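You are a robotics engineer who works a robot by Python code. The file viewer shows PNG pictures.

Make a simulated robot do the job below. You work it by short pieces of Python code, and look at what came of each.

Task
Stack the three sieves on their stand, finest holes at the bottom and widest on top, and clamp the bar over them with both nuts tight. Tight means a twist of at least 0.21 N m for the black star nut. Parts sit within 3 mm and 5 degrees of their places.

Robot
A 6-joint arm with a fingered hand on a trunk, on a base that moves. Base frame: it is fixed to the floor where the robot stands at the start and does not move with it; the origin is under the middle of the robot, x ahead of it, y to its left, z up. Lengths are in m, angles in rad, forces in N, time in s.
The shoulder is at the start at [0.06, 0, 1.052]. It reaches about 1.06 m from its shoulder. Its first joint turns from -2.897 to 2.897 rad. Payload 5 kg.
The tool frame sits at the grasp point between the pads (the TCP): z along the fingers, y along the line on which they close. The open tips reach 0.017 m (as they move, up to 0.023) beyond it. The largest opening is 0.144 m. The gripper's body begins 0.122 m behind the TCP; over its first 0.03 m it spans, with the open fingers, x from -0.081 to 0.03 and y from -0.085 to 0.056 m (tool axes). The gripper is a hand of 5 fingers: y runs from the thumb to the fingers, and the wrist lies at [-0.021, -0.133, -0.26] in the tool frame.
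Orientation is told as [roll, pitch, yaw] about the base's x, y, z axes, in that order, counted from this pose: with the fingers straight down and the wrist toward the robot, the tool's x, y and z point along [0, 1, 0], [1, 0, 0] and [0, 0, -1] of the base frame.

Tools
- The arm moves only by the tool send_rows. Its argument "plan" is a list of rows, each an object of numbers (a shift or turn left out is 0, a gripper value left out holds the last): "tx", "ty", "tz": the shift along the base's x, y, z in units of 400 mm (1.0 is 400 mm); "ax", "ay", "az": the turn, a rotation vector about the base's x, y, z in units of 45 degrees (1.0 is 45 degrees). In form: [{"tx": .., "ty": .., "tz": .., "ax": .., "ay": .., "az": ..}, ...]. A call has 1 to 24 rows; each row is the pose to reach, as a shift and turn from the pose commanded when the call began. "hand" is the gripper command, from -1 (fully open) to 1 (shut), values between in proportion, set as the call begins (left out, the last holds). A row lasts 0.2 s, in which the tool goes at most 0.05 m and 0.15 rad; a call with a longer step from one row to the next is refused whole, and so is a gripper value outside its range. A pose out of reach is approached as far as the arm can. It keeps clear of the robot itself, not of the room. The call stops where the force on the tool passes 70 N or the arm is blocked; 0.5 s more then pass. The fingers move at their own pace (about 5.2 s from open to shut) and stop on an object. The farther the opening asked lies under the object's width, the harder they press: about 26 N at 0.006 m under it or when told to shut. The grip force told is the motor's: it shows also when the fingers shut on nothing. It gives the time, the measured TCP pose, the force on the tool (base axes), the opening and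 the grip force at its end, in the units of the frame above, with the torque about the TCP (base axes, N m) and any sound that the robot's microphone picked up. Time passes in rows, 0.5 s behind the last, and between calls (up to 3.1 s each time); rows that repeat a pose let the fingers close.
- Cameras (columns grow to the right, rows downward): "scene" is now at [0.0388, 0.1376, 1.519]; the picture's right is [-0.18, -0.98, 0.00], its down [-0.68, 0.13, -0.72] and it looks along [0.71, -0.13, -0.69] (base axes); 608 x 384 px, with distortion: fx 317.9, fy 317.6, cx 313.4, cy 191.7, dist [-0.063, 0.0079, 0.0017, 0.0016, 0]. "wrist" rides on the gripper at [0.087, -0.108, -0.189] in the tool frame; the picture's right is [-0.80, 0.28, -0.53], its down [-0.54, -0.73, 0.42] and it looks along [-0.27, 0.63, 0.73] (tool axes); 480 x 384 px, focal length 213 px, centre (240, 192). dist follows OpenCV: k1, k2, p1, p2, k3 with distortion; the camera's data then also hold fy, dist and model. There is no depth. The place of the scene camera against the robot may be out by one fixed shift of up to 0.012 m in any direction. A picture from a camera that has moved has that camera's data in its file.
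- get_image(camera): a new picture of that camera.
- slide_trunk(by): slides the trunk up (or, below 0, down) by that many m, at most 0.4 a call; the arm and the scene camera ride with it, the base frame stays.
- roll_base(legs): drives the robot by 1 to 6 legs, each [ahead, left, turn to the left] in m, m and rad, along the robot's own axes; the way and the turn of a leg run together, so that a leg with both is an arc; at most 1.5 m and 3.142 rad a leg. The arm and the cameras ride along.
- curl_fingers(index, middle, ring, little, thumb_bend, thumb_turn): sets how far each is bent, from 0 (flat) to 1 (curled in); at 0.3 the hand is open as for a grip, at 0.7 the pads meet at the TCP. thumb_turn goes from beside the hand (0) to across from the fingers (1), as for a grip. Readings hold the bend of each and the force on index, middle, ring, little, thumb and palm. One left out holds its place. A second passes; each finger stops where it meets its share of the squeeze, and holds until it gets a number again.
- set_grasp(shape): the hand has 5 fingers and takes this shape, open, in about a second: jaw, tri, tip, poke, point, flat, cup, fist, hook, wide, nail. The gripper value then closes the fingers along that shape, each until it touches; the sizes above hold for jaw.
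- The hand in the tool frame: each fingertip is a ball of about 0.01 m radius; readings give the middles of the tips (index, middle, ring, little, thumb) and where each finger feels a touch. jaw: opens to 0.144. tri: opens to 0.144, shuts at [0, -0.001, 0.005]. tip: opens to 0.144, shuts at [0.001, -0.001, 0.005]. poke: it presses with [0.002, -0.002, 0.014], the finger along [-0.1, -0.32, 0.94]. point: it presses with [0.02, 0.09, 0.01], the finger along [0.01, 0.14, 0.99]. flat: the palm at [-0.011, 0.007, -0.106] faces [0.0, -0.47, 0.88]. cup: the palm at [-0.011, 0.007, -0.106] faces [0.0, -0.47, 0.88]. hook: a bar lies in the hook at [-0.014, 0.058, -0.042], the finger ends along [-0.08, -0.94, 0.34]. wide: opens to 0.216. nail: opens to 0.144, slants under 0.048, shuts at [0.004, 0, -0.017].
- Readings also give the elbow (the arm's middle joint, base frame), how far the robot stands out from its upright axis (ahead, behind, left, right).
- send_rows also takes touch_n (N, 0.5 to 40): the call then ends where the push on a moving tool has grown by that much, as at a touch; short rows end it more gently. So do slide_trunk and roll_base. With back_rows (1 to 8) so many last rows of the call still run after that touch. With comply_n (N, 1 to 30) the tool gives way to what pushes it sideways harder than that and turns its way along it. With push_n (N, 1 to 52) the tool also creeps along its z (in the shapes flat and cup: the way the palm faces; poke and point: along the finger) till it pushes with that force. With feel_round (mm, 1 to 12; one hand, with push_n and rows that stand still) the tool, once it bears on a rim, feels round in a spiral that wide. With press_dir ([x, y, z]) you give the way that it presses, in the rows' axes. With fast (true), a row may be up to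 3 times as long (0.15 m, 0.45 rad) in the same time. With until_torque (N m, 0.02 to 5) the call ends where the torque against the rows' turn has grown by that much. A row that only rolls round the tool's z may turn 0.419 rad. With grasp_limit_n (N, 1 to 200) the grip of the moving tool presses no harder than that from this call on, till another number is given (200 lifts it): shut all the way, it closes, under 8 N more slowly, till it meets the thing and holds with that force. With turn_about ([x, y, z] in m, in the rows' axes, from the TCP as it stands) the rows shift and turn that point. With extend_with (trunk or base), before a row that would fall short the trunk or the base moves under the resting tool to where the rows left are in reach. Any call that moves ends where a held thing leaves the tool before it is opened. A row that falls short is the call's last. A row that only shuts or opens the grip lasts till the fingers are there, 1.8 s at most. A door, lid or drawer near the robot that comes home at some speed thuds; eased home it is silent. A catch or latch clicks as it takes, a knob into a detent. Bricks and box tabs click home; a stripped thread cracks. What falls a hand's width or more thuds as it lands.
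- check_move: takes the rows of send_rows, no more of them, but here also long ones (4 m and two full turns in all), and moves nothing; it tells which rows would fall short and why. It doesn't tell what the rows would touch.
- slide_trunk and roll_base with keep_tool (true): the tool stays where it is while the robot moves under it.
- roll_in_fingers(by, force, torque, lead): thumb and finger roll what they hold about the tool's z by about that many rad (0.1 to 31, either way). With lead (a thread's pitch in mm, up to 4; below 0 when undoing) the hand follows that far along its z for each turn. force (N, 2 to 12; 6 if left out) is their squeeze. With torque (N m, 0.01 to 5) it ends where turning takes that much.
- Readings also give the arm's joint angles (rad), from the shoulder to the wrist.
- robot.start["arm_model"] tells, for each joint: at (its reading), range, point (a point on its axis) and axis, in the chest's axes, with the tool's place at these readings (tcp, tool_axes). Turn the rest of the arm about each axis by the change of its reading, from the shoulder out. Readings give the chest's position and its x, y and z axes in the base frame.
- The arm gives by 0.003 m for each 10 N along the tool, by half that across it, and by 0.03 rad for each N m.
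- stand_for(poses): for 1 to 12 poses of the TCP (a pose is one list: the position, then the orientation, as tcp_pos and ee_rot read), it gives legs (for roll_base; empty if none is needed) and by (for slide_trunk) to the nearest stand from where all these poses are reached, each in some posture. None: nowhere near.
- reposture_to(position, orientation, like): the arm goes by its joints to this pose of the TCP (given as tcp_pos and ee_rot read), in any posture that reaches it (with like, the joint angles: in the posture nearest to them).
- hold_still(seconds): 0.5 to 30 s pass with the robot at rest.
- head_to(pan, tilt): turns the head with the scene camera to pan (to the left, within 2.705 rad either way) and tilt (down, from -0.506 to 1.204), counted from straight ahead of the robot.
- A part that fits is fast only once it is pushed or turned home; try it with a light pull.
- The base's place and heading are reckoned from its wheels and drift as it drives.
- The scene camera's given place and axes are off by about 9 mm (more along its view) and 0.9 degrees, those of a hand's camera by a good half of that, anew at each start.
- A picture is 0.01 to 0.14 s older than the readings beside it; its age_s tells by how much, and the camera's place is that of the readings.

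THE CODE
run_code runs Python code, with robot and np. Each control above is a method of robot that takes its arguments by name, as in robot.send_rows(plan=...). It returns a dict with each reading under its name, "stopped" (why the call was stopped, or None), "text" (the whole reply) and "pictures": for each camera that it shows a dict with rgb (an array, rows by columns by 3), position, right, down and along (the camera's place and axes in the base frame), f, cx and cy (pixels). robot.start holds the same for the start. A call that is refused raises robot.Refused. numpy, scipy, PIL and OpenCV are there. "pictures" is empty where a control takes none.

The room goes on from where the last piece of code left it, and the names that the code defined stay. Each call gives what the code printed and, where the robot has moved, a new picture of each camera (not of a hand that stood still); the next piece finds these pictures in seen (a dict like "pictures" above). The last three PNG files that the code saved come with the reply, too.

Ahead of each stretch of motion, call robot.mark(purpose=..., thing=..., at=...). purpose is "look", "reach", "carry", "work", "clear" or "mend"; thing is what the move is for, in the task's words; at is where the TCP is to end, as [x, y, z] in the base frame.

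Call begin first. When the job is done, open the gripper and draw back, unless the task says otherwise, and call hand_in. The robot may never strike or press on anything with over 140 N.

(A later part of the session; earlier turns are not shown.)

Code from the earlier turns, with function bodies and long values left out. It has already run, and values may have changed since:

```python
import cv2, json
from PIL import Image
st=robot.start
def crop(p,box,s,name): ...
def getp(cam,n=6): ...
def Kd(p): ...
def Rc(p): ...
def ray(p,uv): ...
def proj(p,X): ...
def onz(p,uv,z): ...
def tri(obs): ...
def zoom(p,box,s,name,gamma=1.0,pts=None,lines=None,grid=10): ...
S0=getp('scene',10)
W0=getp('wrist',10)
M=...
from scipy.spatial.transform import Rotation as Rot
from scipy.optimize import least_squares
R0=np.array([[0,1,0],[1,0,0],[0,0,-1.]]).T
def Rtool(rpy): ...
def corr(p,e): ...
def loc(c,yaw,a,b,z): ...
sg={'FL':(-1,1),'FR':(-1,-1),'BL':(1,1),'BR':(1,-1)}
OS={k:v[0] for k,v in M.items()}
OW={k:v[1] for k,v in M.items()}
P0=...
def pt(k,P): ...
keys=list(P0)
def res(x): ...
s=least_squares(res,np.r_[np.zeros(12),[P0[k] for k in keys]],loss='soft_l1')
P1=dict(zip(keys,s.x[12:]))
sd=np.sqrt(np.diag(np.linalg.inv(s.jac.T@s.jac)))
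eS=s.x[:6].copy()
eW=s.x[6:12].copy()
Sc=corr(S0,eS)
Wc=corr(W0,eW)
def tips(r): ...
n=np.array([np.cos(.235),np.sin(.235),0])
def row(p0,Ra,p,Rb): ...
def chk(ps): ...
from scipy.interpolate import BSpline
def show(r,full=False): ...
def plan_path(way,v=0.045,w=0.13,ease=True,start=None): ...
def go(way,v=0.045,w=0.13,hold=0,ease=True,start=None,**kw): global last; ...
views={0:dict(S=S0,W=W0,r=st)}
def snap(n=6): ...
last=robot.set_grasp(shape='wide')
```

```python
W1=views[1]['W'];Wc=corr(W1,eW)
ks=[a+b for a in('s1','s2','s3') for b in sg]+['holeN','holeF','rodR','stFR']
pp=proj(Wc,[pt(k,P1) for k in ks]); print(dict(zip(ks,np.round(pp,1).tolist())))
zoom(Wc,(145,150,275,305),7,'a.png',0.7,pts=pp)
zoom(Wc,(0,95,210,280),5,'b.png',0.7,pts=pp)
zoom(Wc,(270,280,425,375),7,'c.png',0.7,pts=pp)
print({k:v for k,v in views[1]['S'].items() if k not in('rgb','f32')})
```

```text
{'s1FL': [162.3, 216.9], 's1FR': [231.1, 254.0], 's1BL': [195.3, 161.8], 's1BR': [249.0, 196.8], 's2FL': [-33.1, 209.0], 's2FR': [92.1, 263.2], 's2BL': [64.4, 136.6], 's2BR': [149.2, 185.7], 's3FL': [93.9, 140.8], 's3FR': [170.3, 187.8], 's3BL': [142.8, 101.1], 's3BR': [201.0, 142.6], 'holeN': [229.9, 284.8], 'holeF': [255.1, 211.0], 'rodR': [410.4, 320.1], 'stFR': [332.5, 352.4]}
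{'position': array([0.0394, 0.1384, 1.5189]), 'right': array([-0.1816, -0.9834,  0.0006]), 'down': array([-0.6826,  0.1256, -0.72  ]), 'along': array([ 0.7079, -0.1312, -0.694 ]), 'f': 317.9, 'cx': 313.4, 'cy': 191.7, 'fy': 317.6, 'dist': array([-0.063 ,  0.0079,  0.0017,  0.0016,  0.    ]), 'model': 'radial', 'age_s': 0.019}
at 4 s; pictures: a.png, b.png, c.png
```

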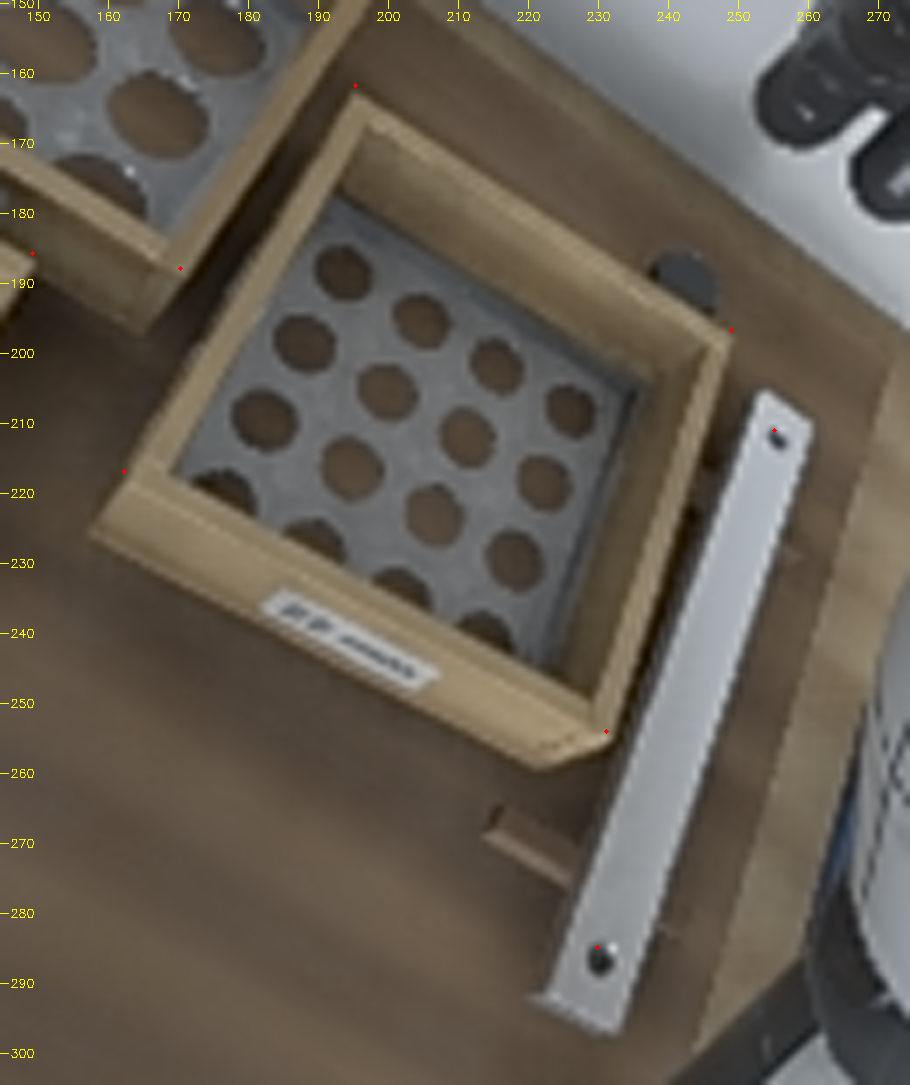

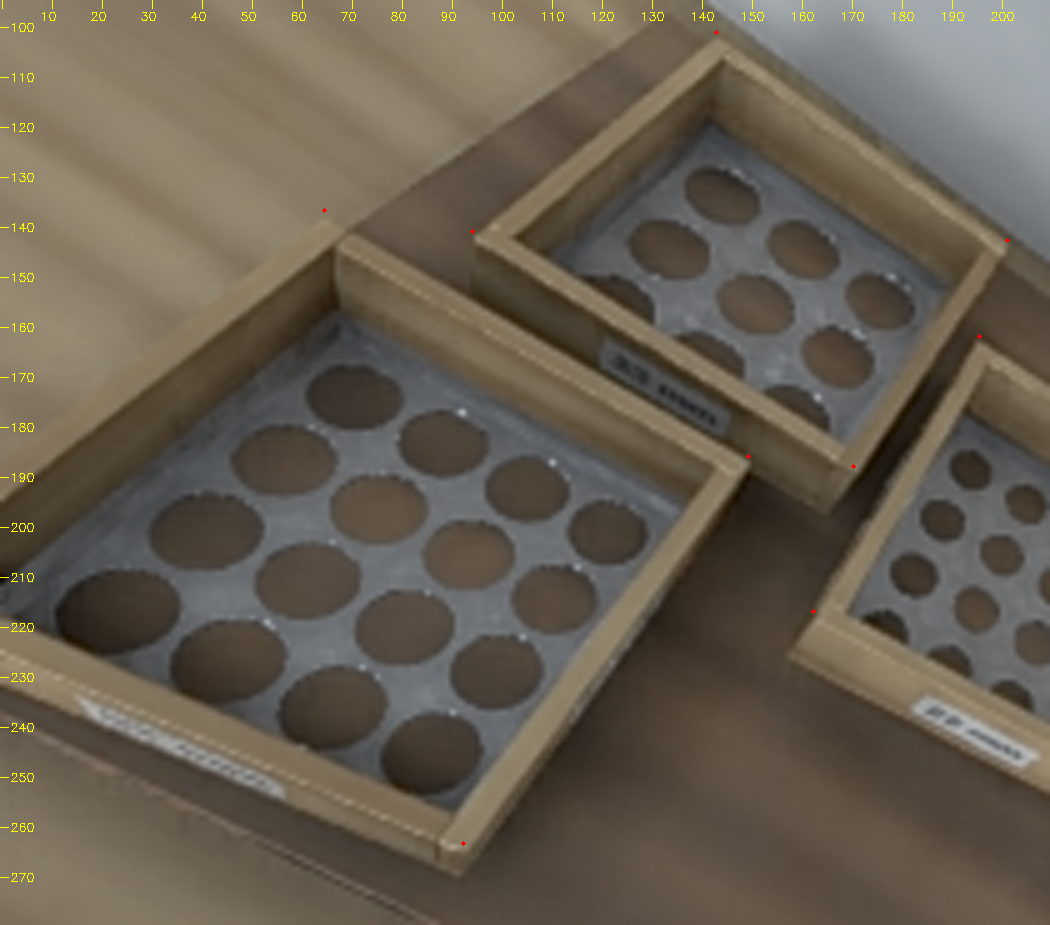

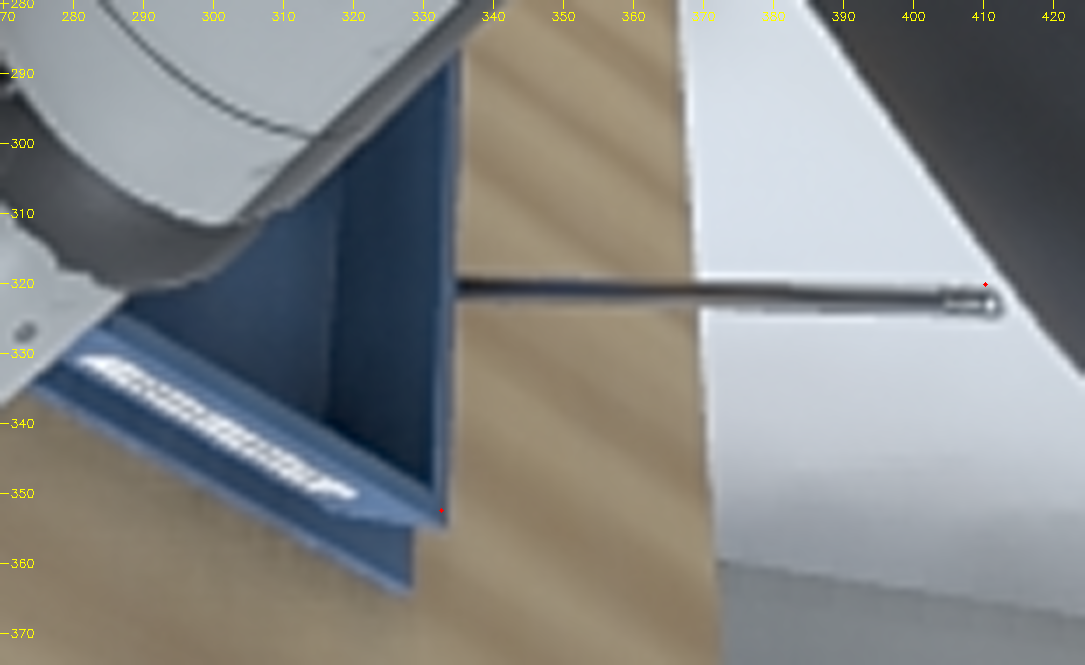

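```python
OBS=[(0,'S',k,uv,.5) for k,uv in OS.items()]+[(0,'W',k,uv,.5) for k,uv in OW.items()]
O1={'s1FL':(162.3,218),'s1FR':(231.6,255.8),'s1BL':(195.5,163),'s1BR':(249.3,198.2),'s1FLb':(157.3,226),'s1FRb':(221.8,259.8),'s2FR':(93.2,265.5),'s2BL':(66,139),'s2BR':(149.7,187),'s3FL':(94.7,142.2),'s3FR':(170.5,188.8),'s3BL':(143.2,102.5),'s3BR':(201.3,143.8),'s3FRb':(164.7,197.3),'holeN':(230.2,286.4),'holeF':(255.5,212.3),'rodR':(411.2,322.8),'stFR':(333.2,355),'plFR':(328.6,364.2)}
OBS+=[(1,'W',k,uv,.5) for k,uv in O1.items()]
OBS=[o for o in OBS if pt(o[2],P1) is not None]
for i,uv in enumerate([(440,125.7),(450.7,124.8),(461.8,121.2)]): OBS.append((0,'S',tips(st)[i],uv,1.0))
def BA(OBS,P,ptf,prior={},verbose=True,fix=()):
    global eS,eW,eV
    keys=[k for k in P if k not in fix]; vs=sorted({(o[0],o[1]) for o in OBS}); nk=len(keys)
    def res(x):
        Q=dict(P);Q.update(zip(keys,x[12:12+nk])); r=[]
        for j,v in enumerate(vs):
            ev=x[12+nk+6*j:18+nk+6*j]
            p=corr(views[v[0]][v[1]],(x[:6] if v[1]=='S' else x[6:12])+ev)
            oo=[o for o in OBS if (o[0],o[1])==v]
            X=[ptf(o[2],Q) if isinstance(o[2],str) else o[2] for o in oo]
            r+=list(((proj(p,X)-np.array([o[3] for o in oo]))/np.array([o[4] for o in oo])[:,None]).ravel())
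            r+=list(ev[:3]/.0006)+list(ev[3:]/.001)
        r+=list(x[:3]/.008)+list(x[3:6]/.01)+list(x[6:9]/.003)+list(x[9:12]/.005)
        r+=[(Q[k]-m)/s_ for k,(m,s_) in prior.items()]+[(Q[k]-P[k])/1. for k in keys]
        return np.array(r)
    s=least_squares(res,np.r_[eS,eW,[P[k] for k in keys],np.zeros(6*len(vs))],loss='soft_l1',x_scale=.001)
    eS=s.x[:6].copy();eW=s.x[6:12].copy(); eV={v:s.x[12+nk+6*j:18+nk+6*j] for j,v in enumerate(vs)}
    Q=dict(P);Q.update(zip(keys,s.x[12:12+nk])); sd=np.sqrt(np.diag(np.linalg.inv(s.jac.T@s.jac)))
    if verbose:
        print('eS',eS,'\neW',eW,sd[6:12],np.std(s.fun))
        print(' | '.join(f'{k} {Q[k]:.4f}±{d:.4f}' for k,d in zip(keys,sd[12:])))
    return Q
P1=BA(OBS,P1,pt)
def cam(i,c): return corr(views[i][c],(eS if c=='S' else eW)+eV.get((i,c),0))
```

```text
eS [-0.0068  0.0055  0.0107  0.0038  0.0032  0.0028] 
eW [ 0.0024  0.0023 -0.0006 -0.0003  0.0016 -0.0011] [0.0023 0.0021 0.0029 0.0029 0.0028 0.0025] 0.5175617891106363
stx 0.7375±0.0040 | sty -0.1987±0.0026 | sta 0.2321±0.0050 | stw 0.0737±0.0006 | stz 0.8976±0.0033 | plx 0.0833±0.0009 | ply 0.1138±0.0009 | plz 0.8536±0.0035 | rod 0.0948±0.0008 | rodz 1.0467±0.0027 | s1x 0.7276±0.0042 | s1y 0.1144±0.0022 | s1a 0.2988±0.0046 | s2x 0.5662±0.0035 | s2y 0.2716±0.0024 | s2a 0.2943±0.0053 | s3x 0.7390±0.0044 | s3y 0.2884±0.0027 | s3a 0.2734±0.0050 | sw 0.0747±0.0005 | sz 0.8987±0.0036 | szb 0.8584±0.0038 | bx 0.7357±0.0042 | by 0.0017±0.0022 | ba 0.2417±0.0064 | bz 0.8718±0.0037
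at 4 s; pictures: none, as the robot has not moved
```

```python
g=loc((P1['s1x'],P1['s1y']),P1['s1a'],0,.008,0)
go([(g[0],g[1],1.01,.299),(g[0],g[1],.925,.299)])
V=snap()
Wc=cam(2,'W')
ks=[a+b for a in('s1','s2','s3') for b in sg]+['holeN','holeF','rodR','rodL','stFR','stFL','s1FLb','s1FRb']
pp=proj(Wc,[pt(k,P1) for k in ks]); print(dict(zip(ks,np.round(pp,1).tolist())))
zoom(Wc,(0,0,480,384),3,'a.png',0.7,pts=pp,grid=20)
```

```text
{'stopped': None, 'clock': 6.0, 'tcp_pos': [0.7254, 0.122, 0.9254], 'ee_rot': [0.003, -0.001, 0.298], 'contact_force': [0.2, 0.0, 0.3], 'moment': [0.01, -0.02, -0.01], 'grip_width': 0.1854, 'finger_force': 0.1, 'finger forces': [0.0, 0.0, 0.1, 0.0, 0.1, 0.0]}
  extra {"joints allow a turn about the tool's z of": [0.0, 0.0]}
view 2
{'s1FL': [132.2, 280.5], 's1FR': [264.6, 341.8], 's1BL': [201.1, 167.5], 's1BR': [285.7, 225.0], 's2FL': [-712.2, 350.3], 's2FR': [-97.2, 458.6], 's2BL': [-83.5, 108.9], 's2BR': [110.4, 214.2], 's3FL': [-4.3, 121.3], 's3FR': [153.5, 215.8], 's3BL': [115.2, 63.3], 's3BR': [210.6, 136.1], 'holeN': [261.4, 400.3], 'holeF': [292.2, 245.6], 'rodR': [633.7, 500.5], 'rodL': [537.9, 430.0], 'stFR': [441.5, 517.3], 'stFL': [360.1, 481.7], 's1FLb': [125.5, 285.3], 's1FRb': [243.6, 338.8]}
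at 6 s; pictures: scene, wrist, a.png
```

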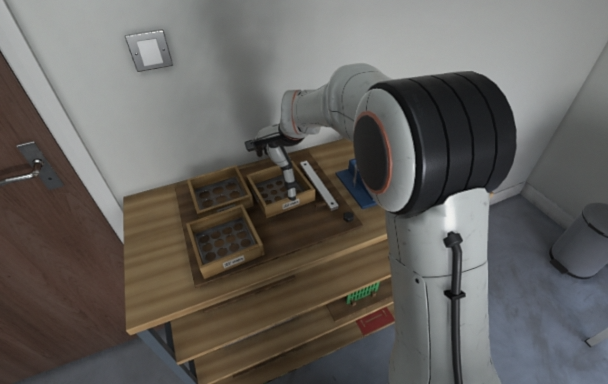

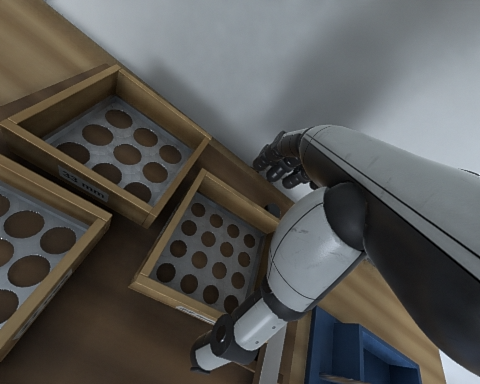

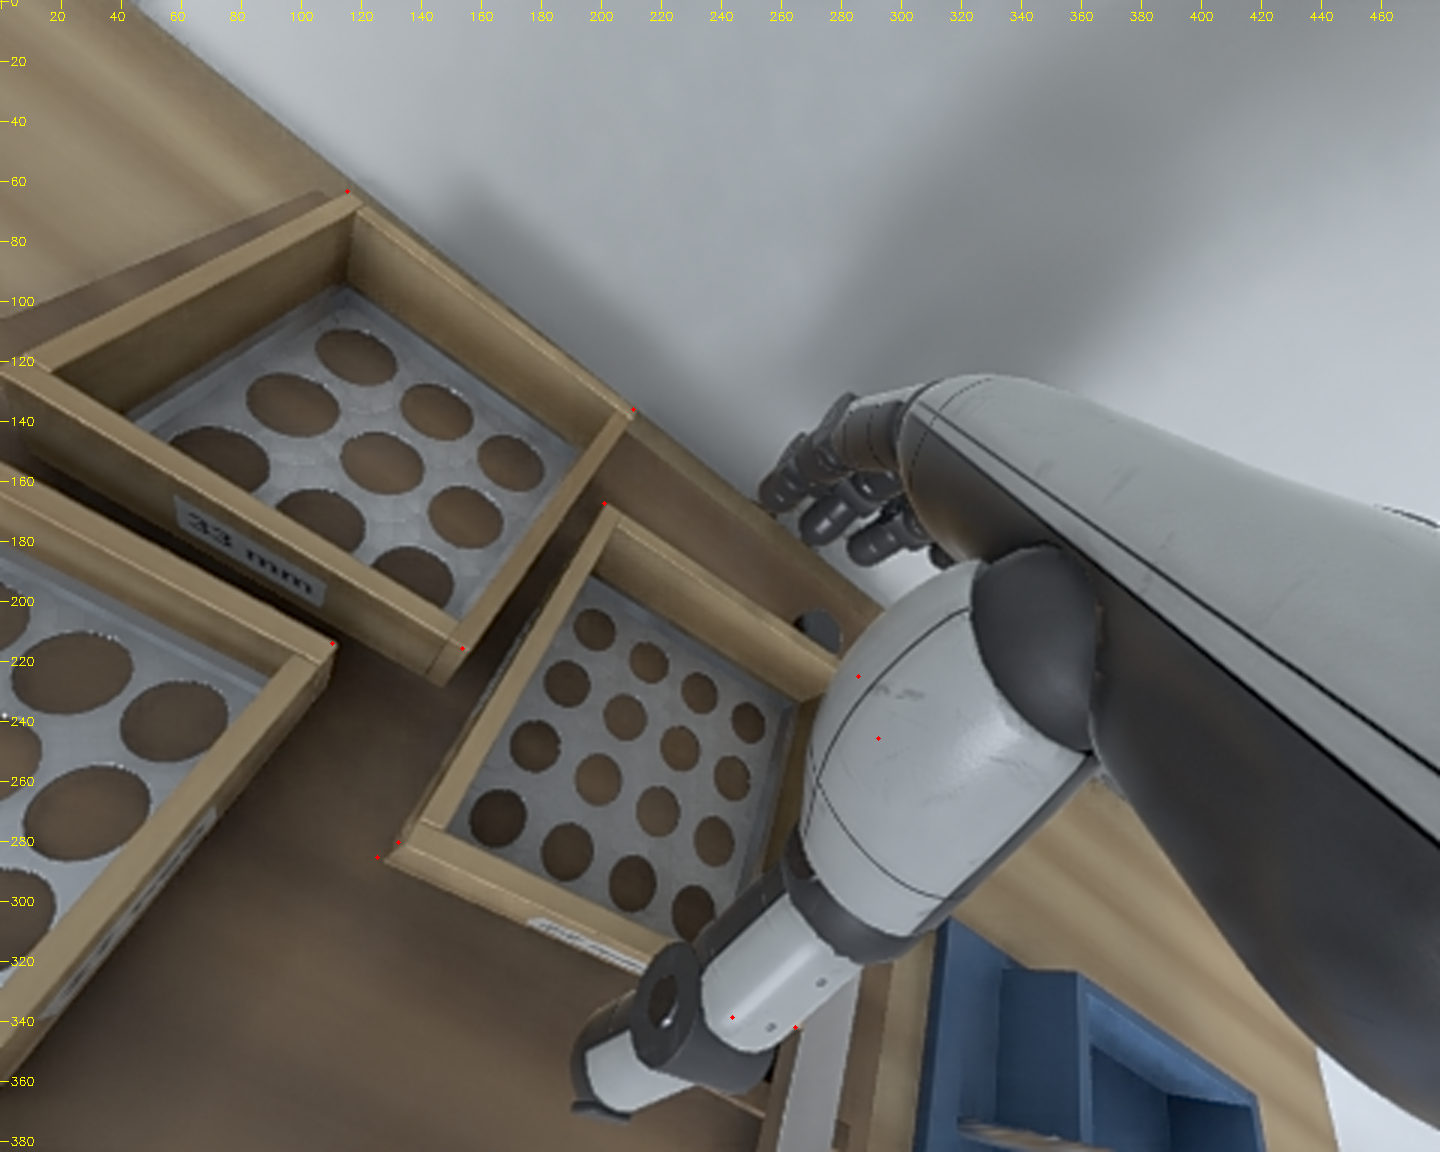

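```python
from scipy.ndimage import map_coordinates, label as cclabel, gaussian_filter1d
def samp(p,uv):
    a=p['f32']; uv=np.asarray(uv); return np.stack([map_coordinates(a[...,c],[uv[...,1],uv[...,0]],order=1,mode='nearest') for c in range(3)],-1)
def rect(p,c,yaw,z,half,res=.0005):
    g=np.arange(-half,half+1e-9,res); A,B=np.meshgrid(-g,-g,indexing='ij')
    X=np.stack([c[0]+A*np.cos(yaw)-B*np.sin(yaw),c[1]+A*np.sin(yaw)+B*np.cos(yaw),0*A+z],-1)
    uv=proj(p,X.reshape(-1,3)).reshape(len(g),len(g),2); return samp(p,uv),X,uv
ims=[]
for n_ in('s1','s2','s3'):
    ims.append(np.hstack([rect(cam(i,'W'),(P1[n_+'x'],P1[n_+'y']),P1[n_+'a'],.856,.08)[0] for i in(0,1,2)]))
Image.fromarray((255*(np.vstack(ims)/255)**.7).astype(np.uint8)).save('a.png')
```

```text
at 6 s; pictures: a.png
```

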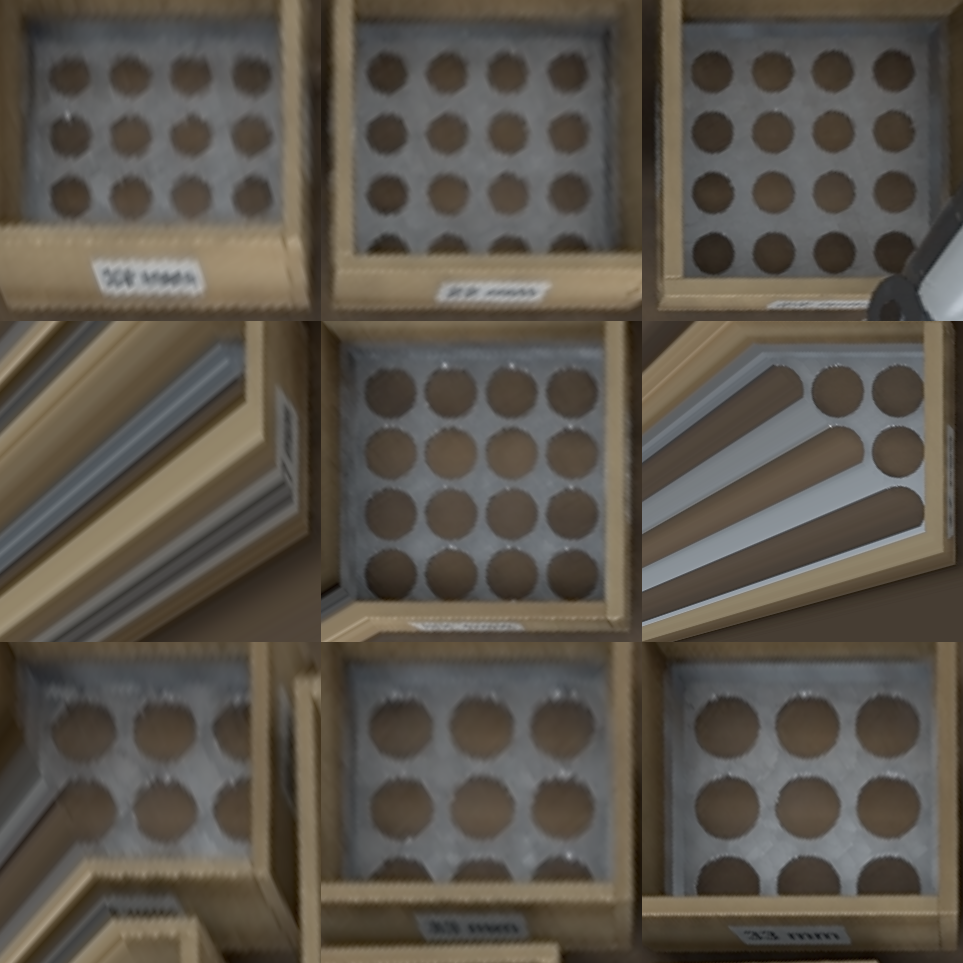

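```python
def hole_obs(i,c,n_,idx,P,z):
    p=cam(i,c); out=[]; N=3 if n_=='s3' else 4; pitch=.121/N; rad={'s1':.011,'s2':.0135,'s3':.0165}[n_]
    for (ia,ib) in idx:
        a=((N-1)/2-ia)/N; b=((N-1)/2-ib)/N
        X=loc((P[n_+'x'],P[n_+'y']),P[n_+'a'],a*.121,b*.121,z)
        for it in range(3):
            th=np.linspace(0,2*np.pi,48,endpoint=False); rr=np.linspace(rad-.005,rad+(.0015 if n_=='s2' else .003),33)
            D=np.stack([np.cos(th),np.sin(th),0*th],-1)
            uv=proj(p,(X+D[:,None]*rr[None,:,None]).reshape(-1,3)).reshape(48,33,2)
            I=samp(p,uv); f=np.minimum(I[...,2],np.percentile(I[...,2],85)); gr=gaussian_filter1d(f,2,axis=1,order=1,mode='nearest'); r_=rr[gr.argmax(1)]
            s=least_squares(lambda q:(q[0]+q[1]*np.cos(th)+q[2]*np.sin(th)-r_)/.0003,[rad,0,0],loss='cauchy',x_scale=.001)
            X=X+np.r_[s.x[1:],0]
        out.append((i,c,('h',n_,a,b),tuple(proj(p,X)[0]),.3))
    return out
def pt2(k,P):
    if isinstance(k,str): return pt(k,P)
    if isinstance(k,np.ndarray): return k
    if callable(k): return k(P)
    if k[0]=='h': n_=k[1]; return loc((P[n_+'x'],P[n_+'y']),P[n_+'a'],k[2]*P['hp'],k[3]*P['hp'],P['hz'])
def edge_obs(i,c,ka,kb,P,t0=.1,t1=.9,rng=2.0,sig=.3,n=25,p=None):
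    p=cam(i,c) if p is None else p; A=pt2(ka,P);B=pt2(kb,P); out=[]
    for (u0,u1) in((t0,(t0+t1)/2),((t0+t1)/2,t1)):
        t=np.linspace(u0,u1,n); uv=proj(p,A+t[:,None]*(B-A)); d=uv[-1]-uv[0]; d/=np.linalg.norm(d); nn=np.array([-d[1],d[0]])
        o=np.arange(-rng-1.5,rng+1.51,.1); I=samp(p,uv[:,None]+o[None,:,None]*nn).mean(0)
        gr=np.linalg.norm(gaussian_filter1d(I,5,axis=0,order=1,mode='nearest'),axis=1); m=np.abs(o)<=rng; j=np.argmax(gr*m)
        if abs(o[j])<rng-.05 and gr[j]>.3: out.append((i,c,(ka,kb),tuple(uv[n//2]+o[j]*nn),sig,'L'))
    return out
def BA(OBS,P,prior={},verbose=True,fix=()):
    global eS,eW,eV,RES
    keys=[k for k in P if k not in fix]; vs=sorted({(o[0],o[1]) for o in OBS}); nk=len(keys); pre={}
    for v in vs:
        p=views[v[0]][v[1]];K,d=Kd(p)
        oo=[o for o in OBS if (o[0],o[1])==v]
        pre[v]=(oo,cv2.undistortPoints(np.array([[o[3]] for o in oo],float),K,d)[:,0])
    def res(x,det=False):
        Q=dict(P);Q.update(zip(keys,x[12:12+nk])); r=[];D=[]
        for j,v in enumerate(vs):
            ev=x[12+nk+6*j:18+nk+6*j]
            p=corr(views[v[0]][v[1]],(x[:6] if v[1]=='S' else x[6:12])+ev); R=Rc(p);o0=p['position']
            for o,xn in zip(*pre[v]):
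                if len(o)==6:
                    a=R@(pt2(o[2][0],Q)-o0);b=R@(pt2(o[2][1],Q)-o0)
                    l=(a[1]*b[2]-a[2]*b[1],a[2]*b[0]-a[0]*b[2],a[0]*b[1]-a[1]*b[0]); e=[(l[0]*xn[0]+l[1]*xn[1]+l[2])/np.hypot(l[0],l[1])*p['f']]
                else:
                    a=R@(pt2(o[2],Q)-o0); e=list((a[:2]/a[2]-xn)*p['f'])
                r+=[q/o[4] for q in e]; D.append((o,e))
            r+=list(ev[:3]/.0006)+list(ev[3:]/.001)
        r+=list(x[:3]/.008)+list(x[3:6]/.01)+list(x[6:9]/.003)+list(x[9:12]/.005)
        r+=[(Q[k]-m)/s_ for k,(m,s_) in prior.items()]+[(Q[k]-P[k])/1. for k in keys]
        return D if det else np.array(r)
    s=least_squares(res,np.r_[eS,eW,[P[k] for k in keys],np.concatenate([eV.get(v,np.zeros(6)) for v in vs])],loss='soft_l1',x_scale=.001,max_nfev=25,ftol=1e-5)
    eS=s.x[:6].copy();eW=s.x[6:12].copy(); eV={v:s.x[12+nk+6*j:18+nk+6*j] for j,v in enumerate(vs)}; RES=res(s.x,True)
    Q=dict(P);Q.update(zip(keys,s.x[12:12+nk])); sd=np.sqrt(np.diag(np.linalg.inv(s.jac.T@s.jac)))
    if verbose:
        print('eS',eS,'\neW',eW,sd[6:12],np.std(s.fun))
        print(' | '.join(f'{k} {Q[k]:.4f}±{d:.4f}' for k,d in zip(keys,sd[12:])))
    return Q
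al=lambda ra,rb:[(a,b) for a in ra for b in rb]
HO=hole_obs(0,'W','s1',al(range(3),range(4)),P1,.853)+hole_obs(1,'W','s1',al(range(3),range(4)),P1,.854)+hole_obs(2,'W','s1',al(range(4),range(4))[:-1],P1,.856)
HO+=hole_obs(1,'W','s2',al(range(3),range(4)),P1,.856)+hole_obs(2,'W','s2',[(0,2),(0,3),(1,3)],P1,.853)
HO+=hole_obs(0,'W','s3',[(0,0),(0,1),(1,1)],P1,.853)+hole_obs(1,'W','s3',al(range(2),range(3)),P1,.854)+hole_obs(2,'W','s3',al(range(2),range(3)),P1,.854)
O2=[(2,'W',k,uv,.7) for k,uv in {'s1FL':(134,281),'s1BL':(202.3,168),'s2BR':(112.3,215),'s3FR':(155,216.7),'s3BL':(117.3,64.3),'s3BR':(212,137.3)}.items()]
P1.update(hp=.121,hz=.852)
OBS=OBS+HO+O2
P1=BA(OBS,P1)
```

```text
eS [-0.0076  0.006   0.0122  0.005   0.0051  0.0028] 
eW [ 0.0013  0.0032 -0.0003  0.0007  0.0048  0.0001] [0.0019 0.0018 0.0027 0.0022 0.0018 0.0021] 0.49362935272015335
stx 0.7368±0.0031 | sty -0.1993±0.0022 | sta 0.2308±0.0046 | stw 0.0736±0.0005 | stz 0.8988±0.0027 | plx 0.0830±0.0008 | ply 0.1135±0.0008 | plz 0.8550±0.0028 | rod 0.0947±0.0006 | rodz 1.0474±0.0023 | s1x 0.7276±0.0028 | s1y 0.1135±0.0019 | s1a 0.3025±0.0030 | s2x 0.5664±0.0026 | s2y 0.2703±0.0019 | s2a 0.2940±0.0035 | s3x 0.7385±0.0029 | s3y 0.2863±0.0020 | s3a 0.2739±0.0035 | sw 0.0746±0.0003 | sz 0.8992±0.0025 | szb 0.8590±0.0026 | bx 0.7355±0.0031 | by 0.0006±0.0020 | ba 0.2396±0.0062 | bz 0.8727±0.0029 | hp 0.1219±0.0004 | hz 0.8532±0.0025
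at 6 s; pictures: none, as the robot has not moved
```

```python
hw=lambda w:float(np.clip(1-2*w/.216,-1,1))
g=loc((P1['s1x'],P1['s1y']),P1['s1a'],0,.008,0)
go([(g[0],g[1],.884,.302)],hand=hw(.172),v=.025)
def still(n,**kw):
    global last
    last=robot.send_rows(plan=[dict(tx=0)]*n,**kw); show(last,True); return last
still(4,hand=hw(.141),grasp_limit_n=20)
print(last['text'])
```

```text
{'stopped': None, 'clock': 7.4, 'tcp_pos': [0.7251, 0.1213, 0.8839], 'ee_rot': [0.003, -0.001, 0.298], 'contact_force': [0.3, 0.4, -0.7], 'moment': [-0.01, 0.03, -0.03], 'grip_width': 0.1724, 'finger_force': 0.0, 'finger forces': [0.0, 0.0, 0.0, 0.0, 0.1, 0.1]}
  extra {"joints allow a turn about the tool's z of": [0.0, 0.0]}
{'stopped': None, 'clock': 9.0, 'tcp_pos': [0.724, 0.121, 0.8855], 'ee_rot': [-0.001, 0.005, 0.301], 'contact_force': [-2.2, -0.4, 3.4], 'moment': [-0.06, 0.27, 0.0], 'grip_width': 0.1498, 'finger_force': 20.1, 'finger forces': [13.2, 4.6, 3.6, 0.0, 24.0, 0.0], 'bend': [0.3, 0.3, 0.3, 0.33, 0.34, 0.97], 'fingertips': [[0.0076, 0.0844, 0.0017], [-0.0159, 0.0841, 0.0037], [-0.0387, 0.0824, -0.0001], [-0.0615, 0.0784, -0.0246], [0.0008, -0.0874, 0.001]], 'joint angles': [-0.113, 0.456, 0.0, 1.733, 0.243, 0.391, -0.574], 'chest position': [0.0019, -0.0008, 1.0514]}
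  extra {'mean force': [-0.9, -0.57, 1.79], 'touch': [[0.0087, 0.0753, -0.0144], [-0.016, 0.0749, 0.0041], [-0.039, 0.0754, 0.0003], None, [0.0007, -0.0745, -0.0125]], "joints allow a turn about the tool's z of": [0.0, 0.0]}
clock: 9.0
tcp_pos: [0.724, 0.121, 0.8855]
ee_rot: [-0.001, 0.005, 0.301]
contact_force: [-2.2, -0.4, 3.4]
mean force: [-0.9, -0.57, 1.79]
moment: [-0.06, 0.27, 0.0]
grip_width: 0.1498
finger_force: 20.1
shape: wide
bend: [0.3, 0.3, 0.3, 0.33, 0.34, 0.97]
finger forces: [13.2, 4.6, 3.6, 0.0, 24.0, 0.0]
fingertips: [[0.0076, 0.0844, 0.0017], [-0.0159, 0.0841, 0.0037], [-0.0387, 0.0824, -0.0001], [-0.0615, 0.0784, -0.0246], [0.0008, -0.0874, 0.001]]
touch: [[0.0087, 0.0753, -0.0144], [-0.016, 0.0749, 0.0041], [-0.039, 0.0754, 0.0003], -, [0.0007, -0.0745, -0.0125]]
joint angles: [-0.113, 0.456, 0.0, 1.733, 0.243, 0.391, -0.574]
elbow: [0.2493, 0.0208, 1.352]
joints allow a turn about the tool's z of: [0.0, 0.0]
trunk travel left (down, up): [-0.461, 0.129]
robot x, y, heading: [0.0013, 0.0009, 0.001]
stands out: [0.838, 0.319, 0.319, 0.319]
chest position: [0.0019, -0.0008, 1.0514]
chest axes: [[1.0, 0.0, -0.001], [0.0, 1.0, -0.0006], [0.001, 0.0006, 1.0]]
head pan, tilt: [-0.183, 0.766]
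at 9 s; pictures: scene, wrist
```

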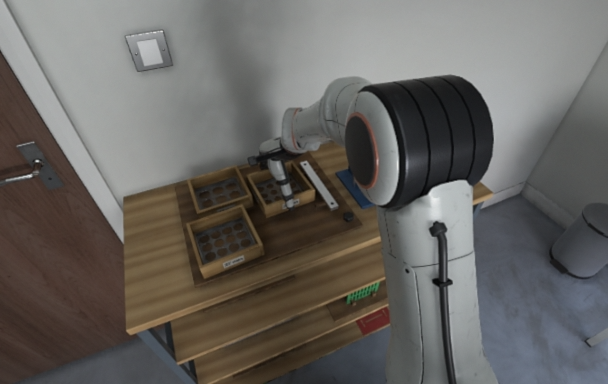

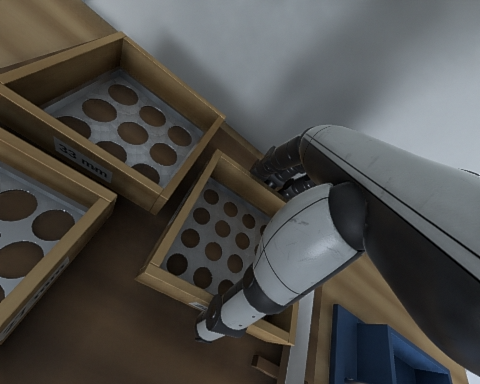

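```python
V=snap()
t=loc((P1['stx'],P1['sty']),P1['sta'],0,.008,0)
robot.mark(purpose='carry',thing='finest sieve (22 mm)',at=[t[0],t[1],.925])
way=[(g[0],g[1],.99,.30),(g[0],g[1]-.02,1.125,.29),(t[0],t[1]+.03,1.125,.235),(t[0],t[1],1.10,.231)]
print(plan_path(way)[1])
go(way); show(last,True); print(last['touch'])
V=snap()
```

```text
view 3
[[ 0.7243  0.1209  0.9076 -0.0008  0.004   0.3007]
 [ 0.7247  0.1199  0.9518 -0.0004  0.0022  0.2999]
 [ 0.725   0.1176  0.996  -0.0002  0.0008  0.2984]
 [ 0.7252  0.1135  1.04   -0.      0.0001  0.2962]
 [ 0.7254  0.102   1.0823  0.      0.      0.292 ]
 [ 0.7266  0.0679  1.1095  0.      0.      0.2837]
 [ 0.7281  0.0254  1.1212  0.      0.      0.2743]
 [ 0.7297 -0.0186  1.1249  0.      0.      0.2649]
 [ 0.7313 -0.0628  1.1246  0.      0.      0.2557]
 [ 0.7328 -0.107   1.1222  0.      0.      0.2467]
 [ 0.7341 -0.1507  1.1161  0.      0.      0.2381]
 [ 0.7348 -0.1802  1.1069  0.      0.      0.2327]
 [ 0.7349 -0.1915  1.1     0.      0.      0.231 ]]
{'stopped': 'stopped in row 13: the held thing left the tool; the commanded pose is now the measured one', 'clock': 12.9, 'tcp_pos': [0.7357, -0.1899, 1.1001], 'ee_rot': [-0.003, -0.004, 0.232], 'contact_force': [0.0, 0.4, 0.3], 'moment': [0.02, 0.0, -0.01], 'grip_width': 0.1343, 'finger_force': 0.0, 'finger forces': [0.0, 0.1, 0.0, 0.0, 0.0, 0.1]}
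  extra {"joints allow a turn about the tool's z of": [2.094, -0.698], 'heard': 'thud', 'stopped in row 13': 'the held thing left the tool; the commanded pose is now the measured one'}
{'stopped': 'stopped in row 13: the held thing left the tool; the commanded pose is now the measured one', 'clock': 12.9, 'tcp_pos': [0.7357, -0.1899, 1.1001], 'ee_rot': [-0.003, -0.004, 0.232], 'contact_force': [0.0, 0.4, 0.3], 'moment': [0.02, 0.0, -0.01], 'grip_width': 0.1343, 'finger_force': 0.0, 'finger forces': [0.0, 0.1, 0.0, 0.0, 0.0, 0.1], 'bend': [0.33, 0.32, 0.31, 0.32, 0.34, 0.98], 'fingertips': [[0.0074, 0.0731, 0.0069], [-0.0162, 0.0785, 0.0054], [-0.0384, 0.0809, 0.0003], [-0.0622, 0.0786, -0.0256], [-0.0008, -0.0789, 0.0043]], 'joint angles': [0.414, 0.438, 0.0, 1.215, 0.133, 1.161, -1.119], 'chest position': [0.0011, 0.0001, 1.051]}
  extra {"joints allow a turn about the tool's z of": [2.094, -0.698], 'heard': 'thud', 'stopped in row 13': 'the held thing left the tool; the commanded pose is now the measured one'}
Traceback (most recent call last):
  File "code13", line 7, in <module>
    go(way); show(last,True); print(last['touch'])
                                    ~~~~^^^^^^^^^
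KeyError: 'touch'
at 13 s; pictures: scene, wrist
```

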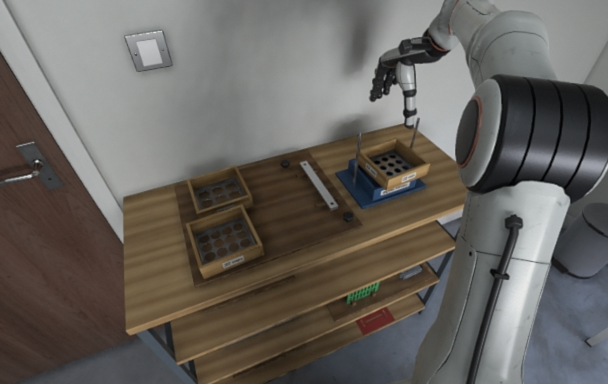

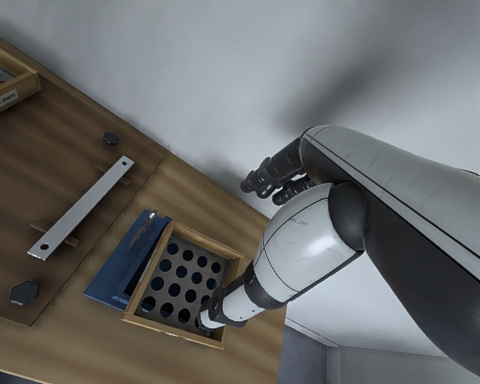

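```python
print(last['text'])
V=snap(8)
Wc=cam(4,'W');Sc=cam(4,'S')
ks=['st'+b for b in sg]+['pl'+b for b in sg]+['holeN','holeF','rodR','rodL','rodLb']
X=[pt(k,P1) for k in ks]
zoom(Wc,(70,195,270,360),6,'a.png',0.7,pts=proj(Wc,X))
zoom(Sc,(325,105,445,215),9,'b.png',0.7,pts=proj(Sc,X))
zoom(views[3]['W'],(120,130,340,360),5,'c.png',0.7)
```

```text
clock: 12.9
tcp_pos: [0.7357, -0.1899, 1.1001]
ee_rot: [-0.003, -0.004, 0.232]
contact_force: [0.0, 0.4, 0.3]
moment: [0.02, 0.0, -0.01]
grip_width: 0.1343
finger_force: 0.0
shape: wide
bend: [0.33, 0.32, 0.31, 0.32, 0.34, 0.98]
finger forces: [0.0, 0.1, 0.0, 0.0, 0.0, 0.1]
fingertips: [[0.0074, 0.0731, 0.0069], [-0.0162, 0.0785, 0.0054], [-0.0384, 0.0809, 0.0003], [-0.0622, 0.0786, -0.0256], [-0.0008, -0.0789, 0.0043]]
joint angles: [0.414, 0.438, 0.0, 1.215, 0.133, 1.161, -1.119]
elbow: [0.2285, -0.0751, 1.3548]
joints allow a turn about the tool's z of: [2.094, -0.698]
trunk travel left (down, up): [-0.461, 0.129]
robot x, y, heading: [0.0013, 0.0009, 0.001]
stands out: [0.846, 0.319, 0.319, 0.319]
chest position: [0.0011, 0.0001, 1.051]
chest axes: [[1.0, 0.0, -0.0013], [0.0, 1.0, 0.0003], [0.0013, -0.0003, 1.0]]
head pan, tilt: [-0.183, 0.766]
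heard: thud
stopped in row 13: the held thing left the tool; the commanded pose is now the measured one
view 4
at 15 s; pictures: a.png, b.png, c.png
```

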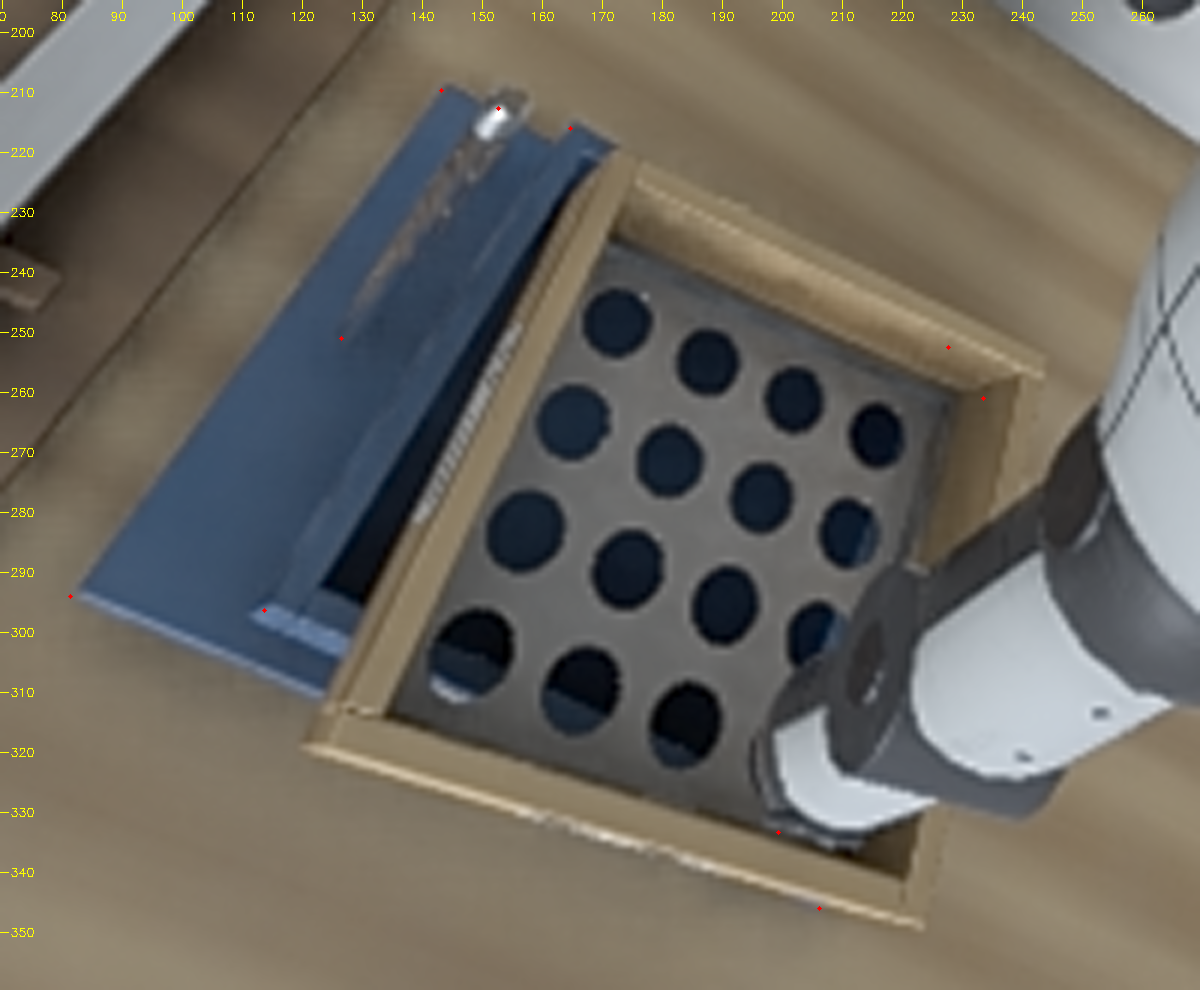

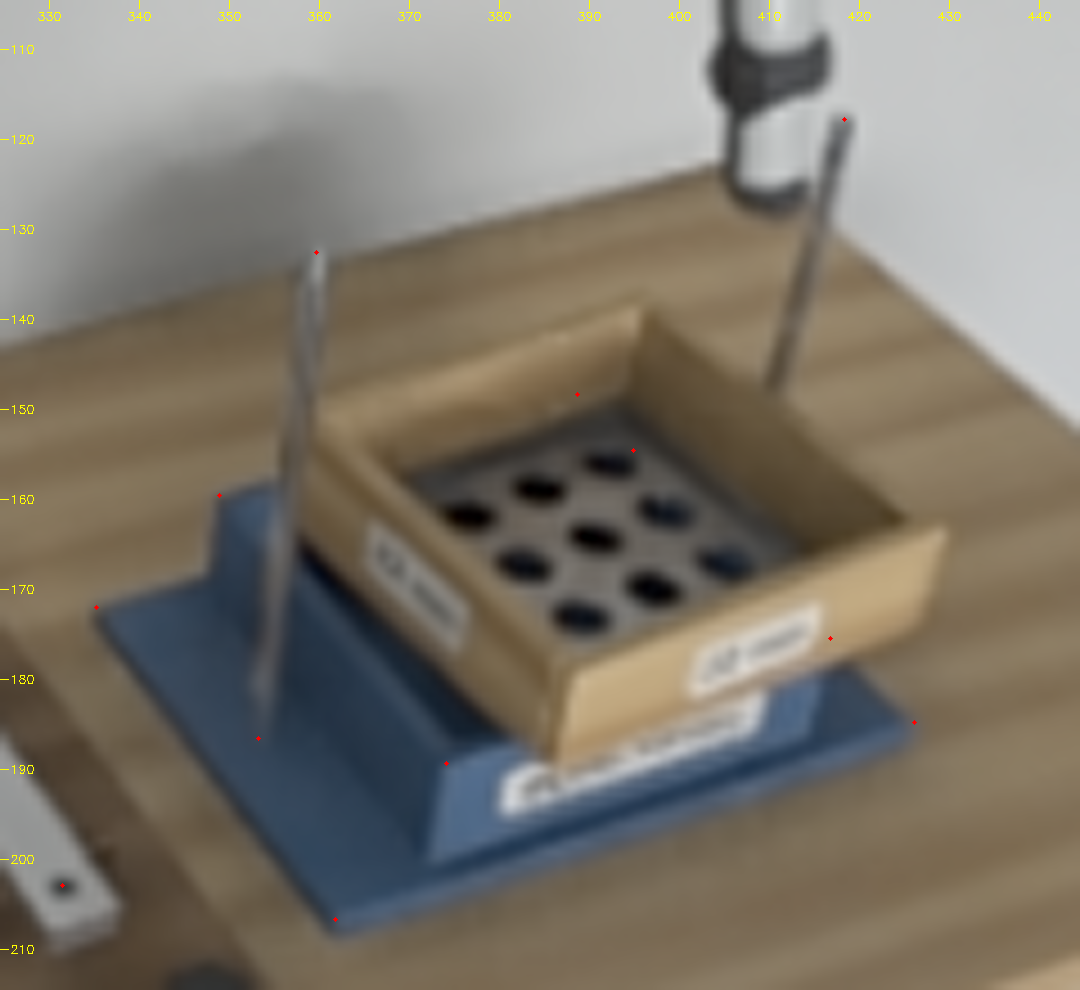

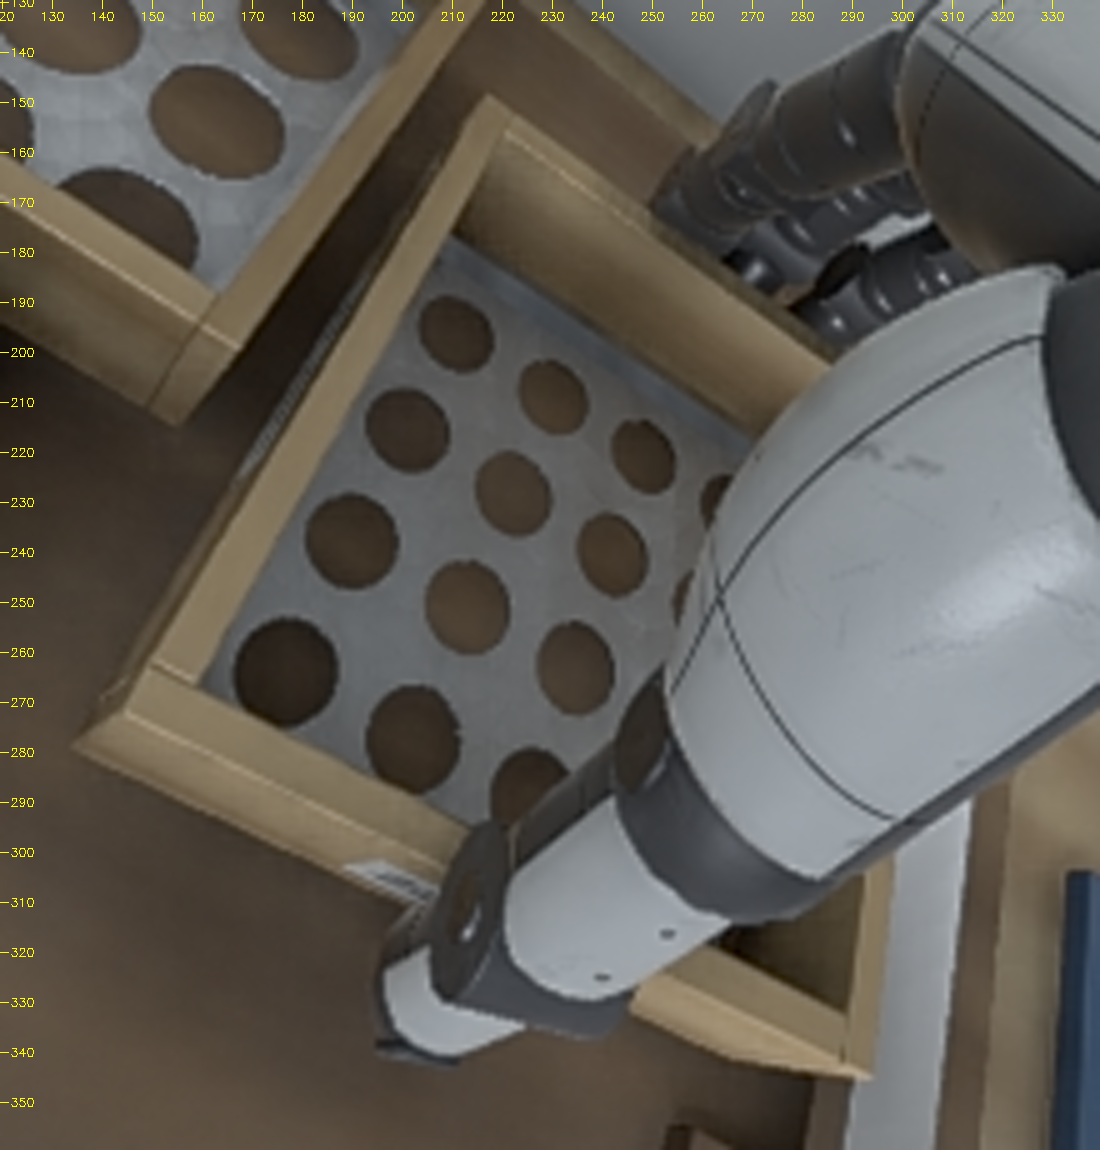

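```python
Wc=cam(4,'W')
cs={k:onz(Wc,uv,.947) for k,uv in {'FL':(120,319.2),'FR':(223.5,349),'BR':(243.7,254.3),'BL':(173.5,219.3)}.items()}
print(cs,np.mean(list(cs.values()),0)); d=cs['BL']-cs['FL']+cs['BR']-cs['FR'];print(np.arctan2(d[1],d[0]))
cs2={k:onz(Sc,uv,.947) for k,uv in {'FL':(387,180),'FR':(430,163.3),'BR':(396.3,137.3),'BL':(358,150.5)}.items()}
print(cs2,np.mean(list(cs2.values()),0))
zoom(Wc,(0,120,170,330),5,'a.png',0.7,pts=proj(Wc,X))
zoom(Sc,(270,145,365,235),10,'b.png',0.7,pts=proj(Sc,X))
zoom(Wc,(0,270,60,320),16,'c.png',0.5)
```

```text
{'FL': array([ 0.6298, -0.1682,  0.947 ]), 'FR': array([ 0.6775, -0.3138,  0.947 ]), 'BR': array([ 0.8184, -0.2679,  0.947 ]), 'BL': array([ 0.7751, -0.1278,  0.947 ])} [ 0.7252 -0.2194  0.947 ]
0.2929169701882544
{'FL': array([ 0.6289, -0.1671,  0.947 ]), 'FR': array([ 0.6745, -0.3133,  0.947 ]), 'BR': array([ 0.8151, -0.2672,  0.947 ]), 'BL': array([ 0.7697, -0.129 ,  0.947 ])} [ 0.7221 -0.2192  0.947 ]
at 15 s; pictures: a.png, b.png, c.png
```

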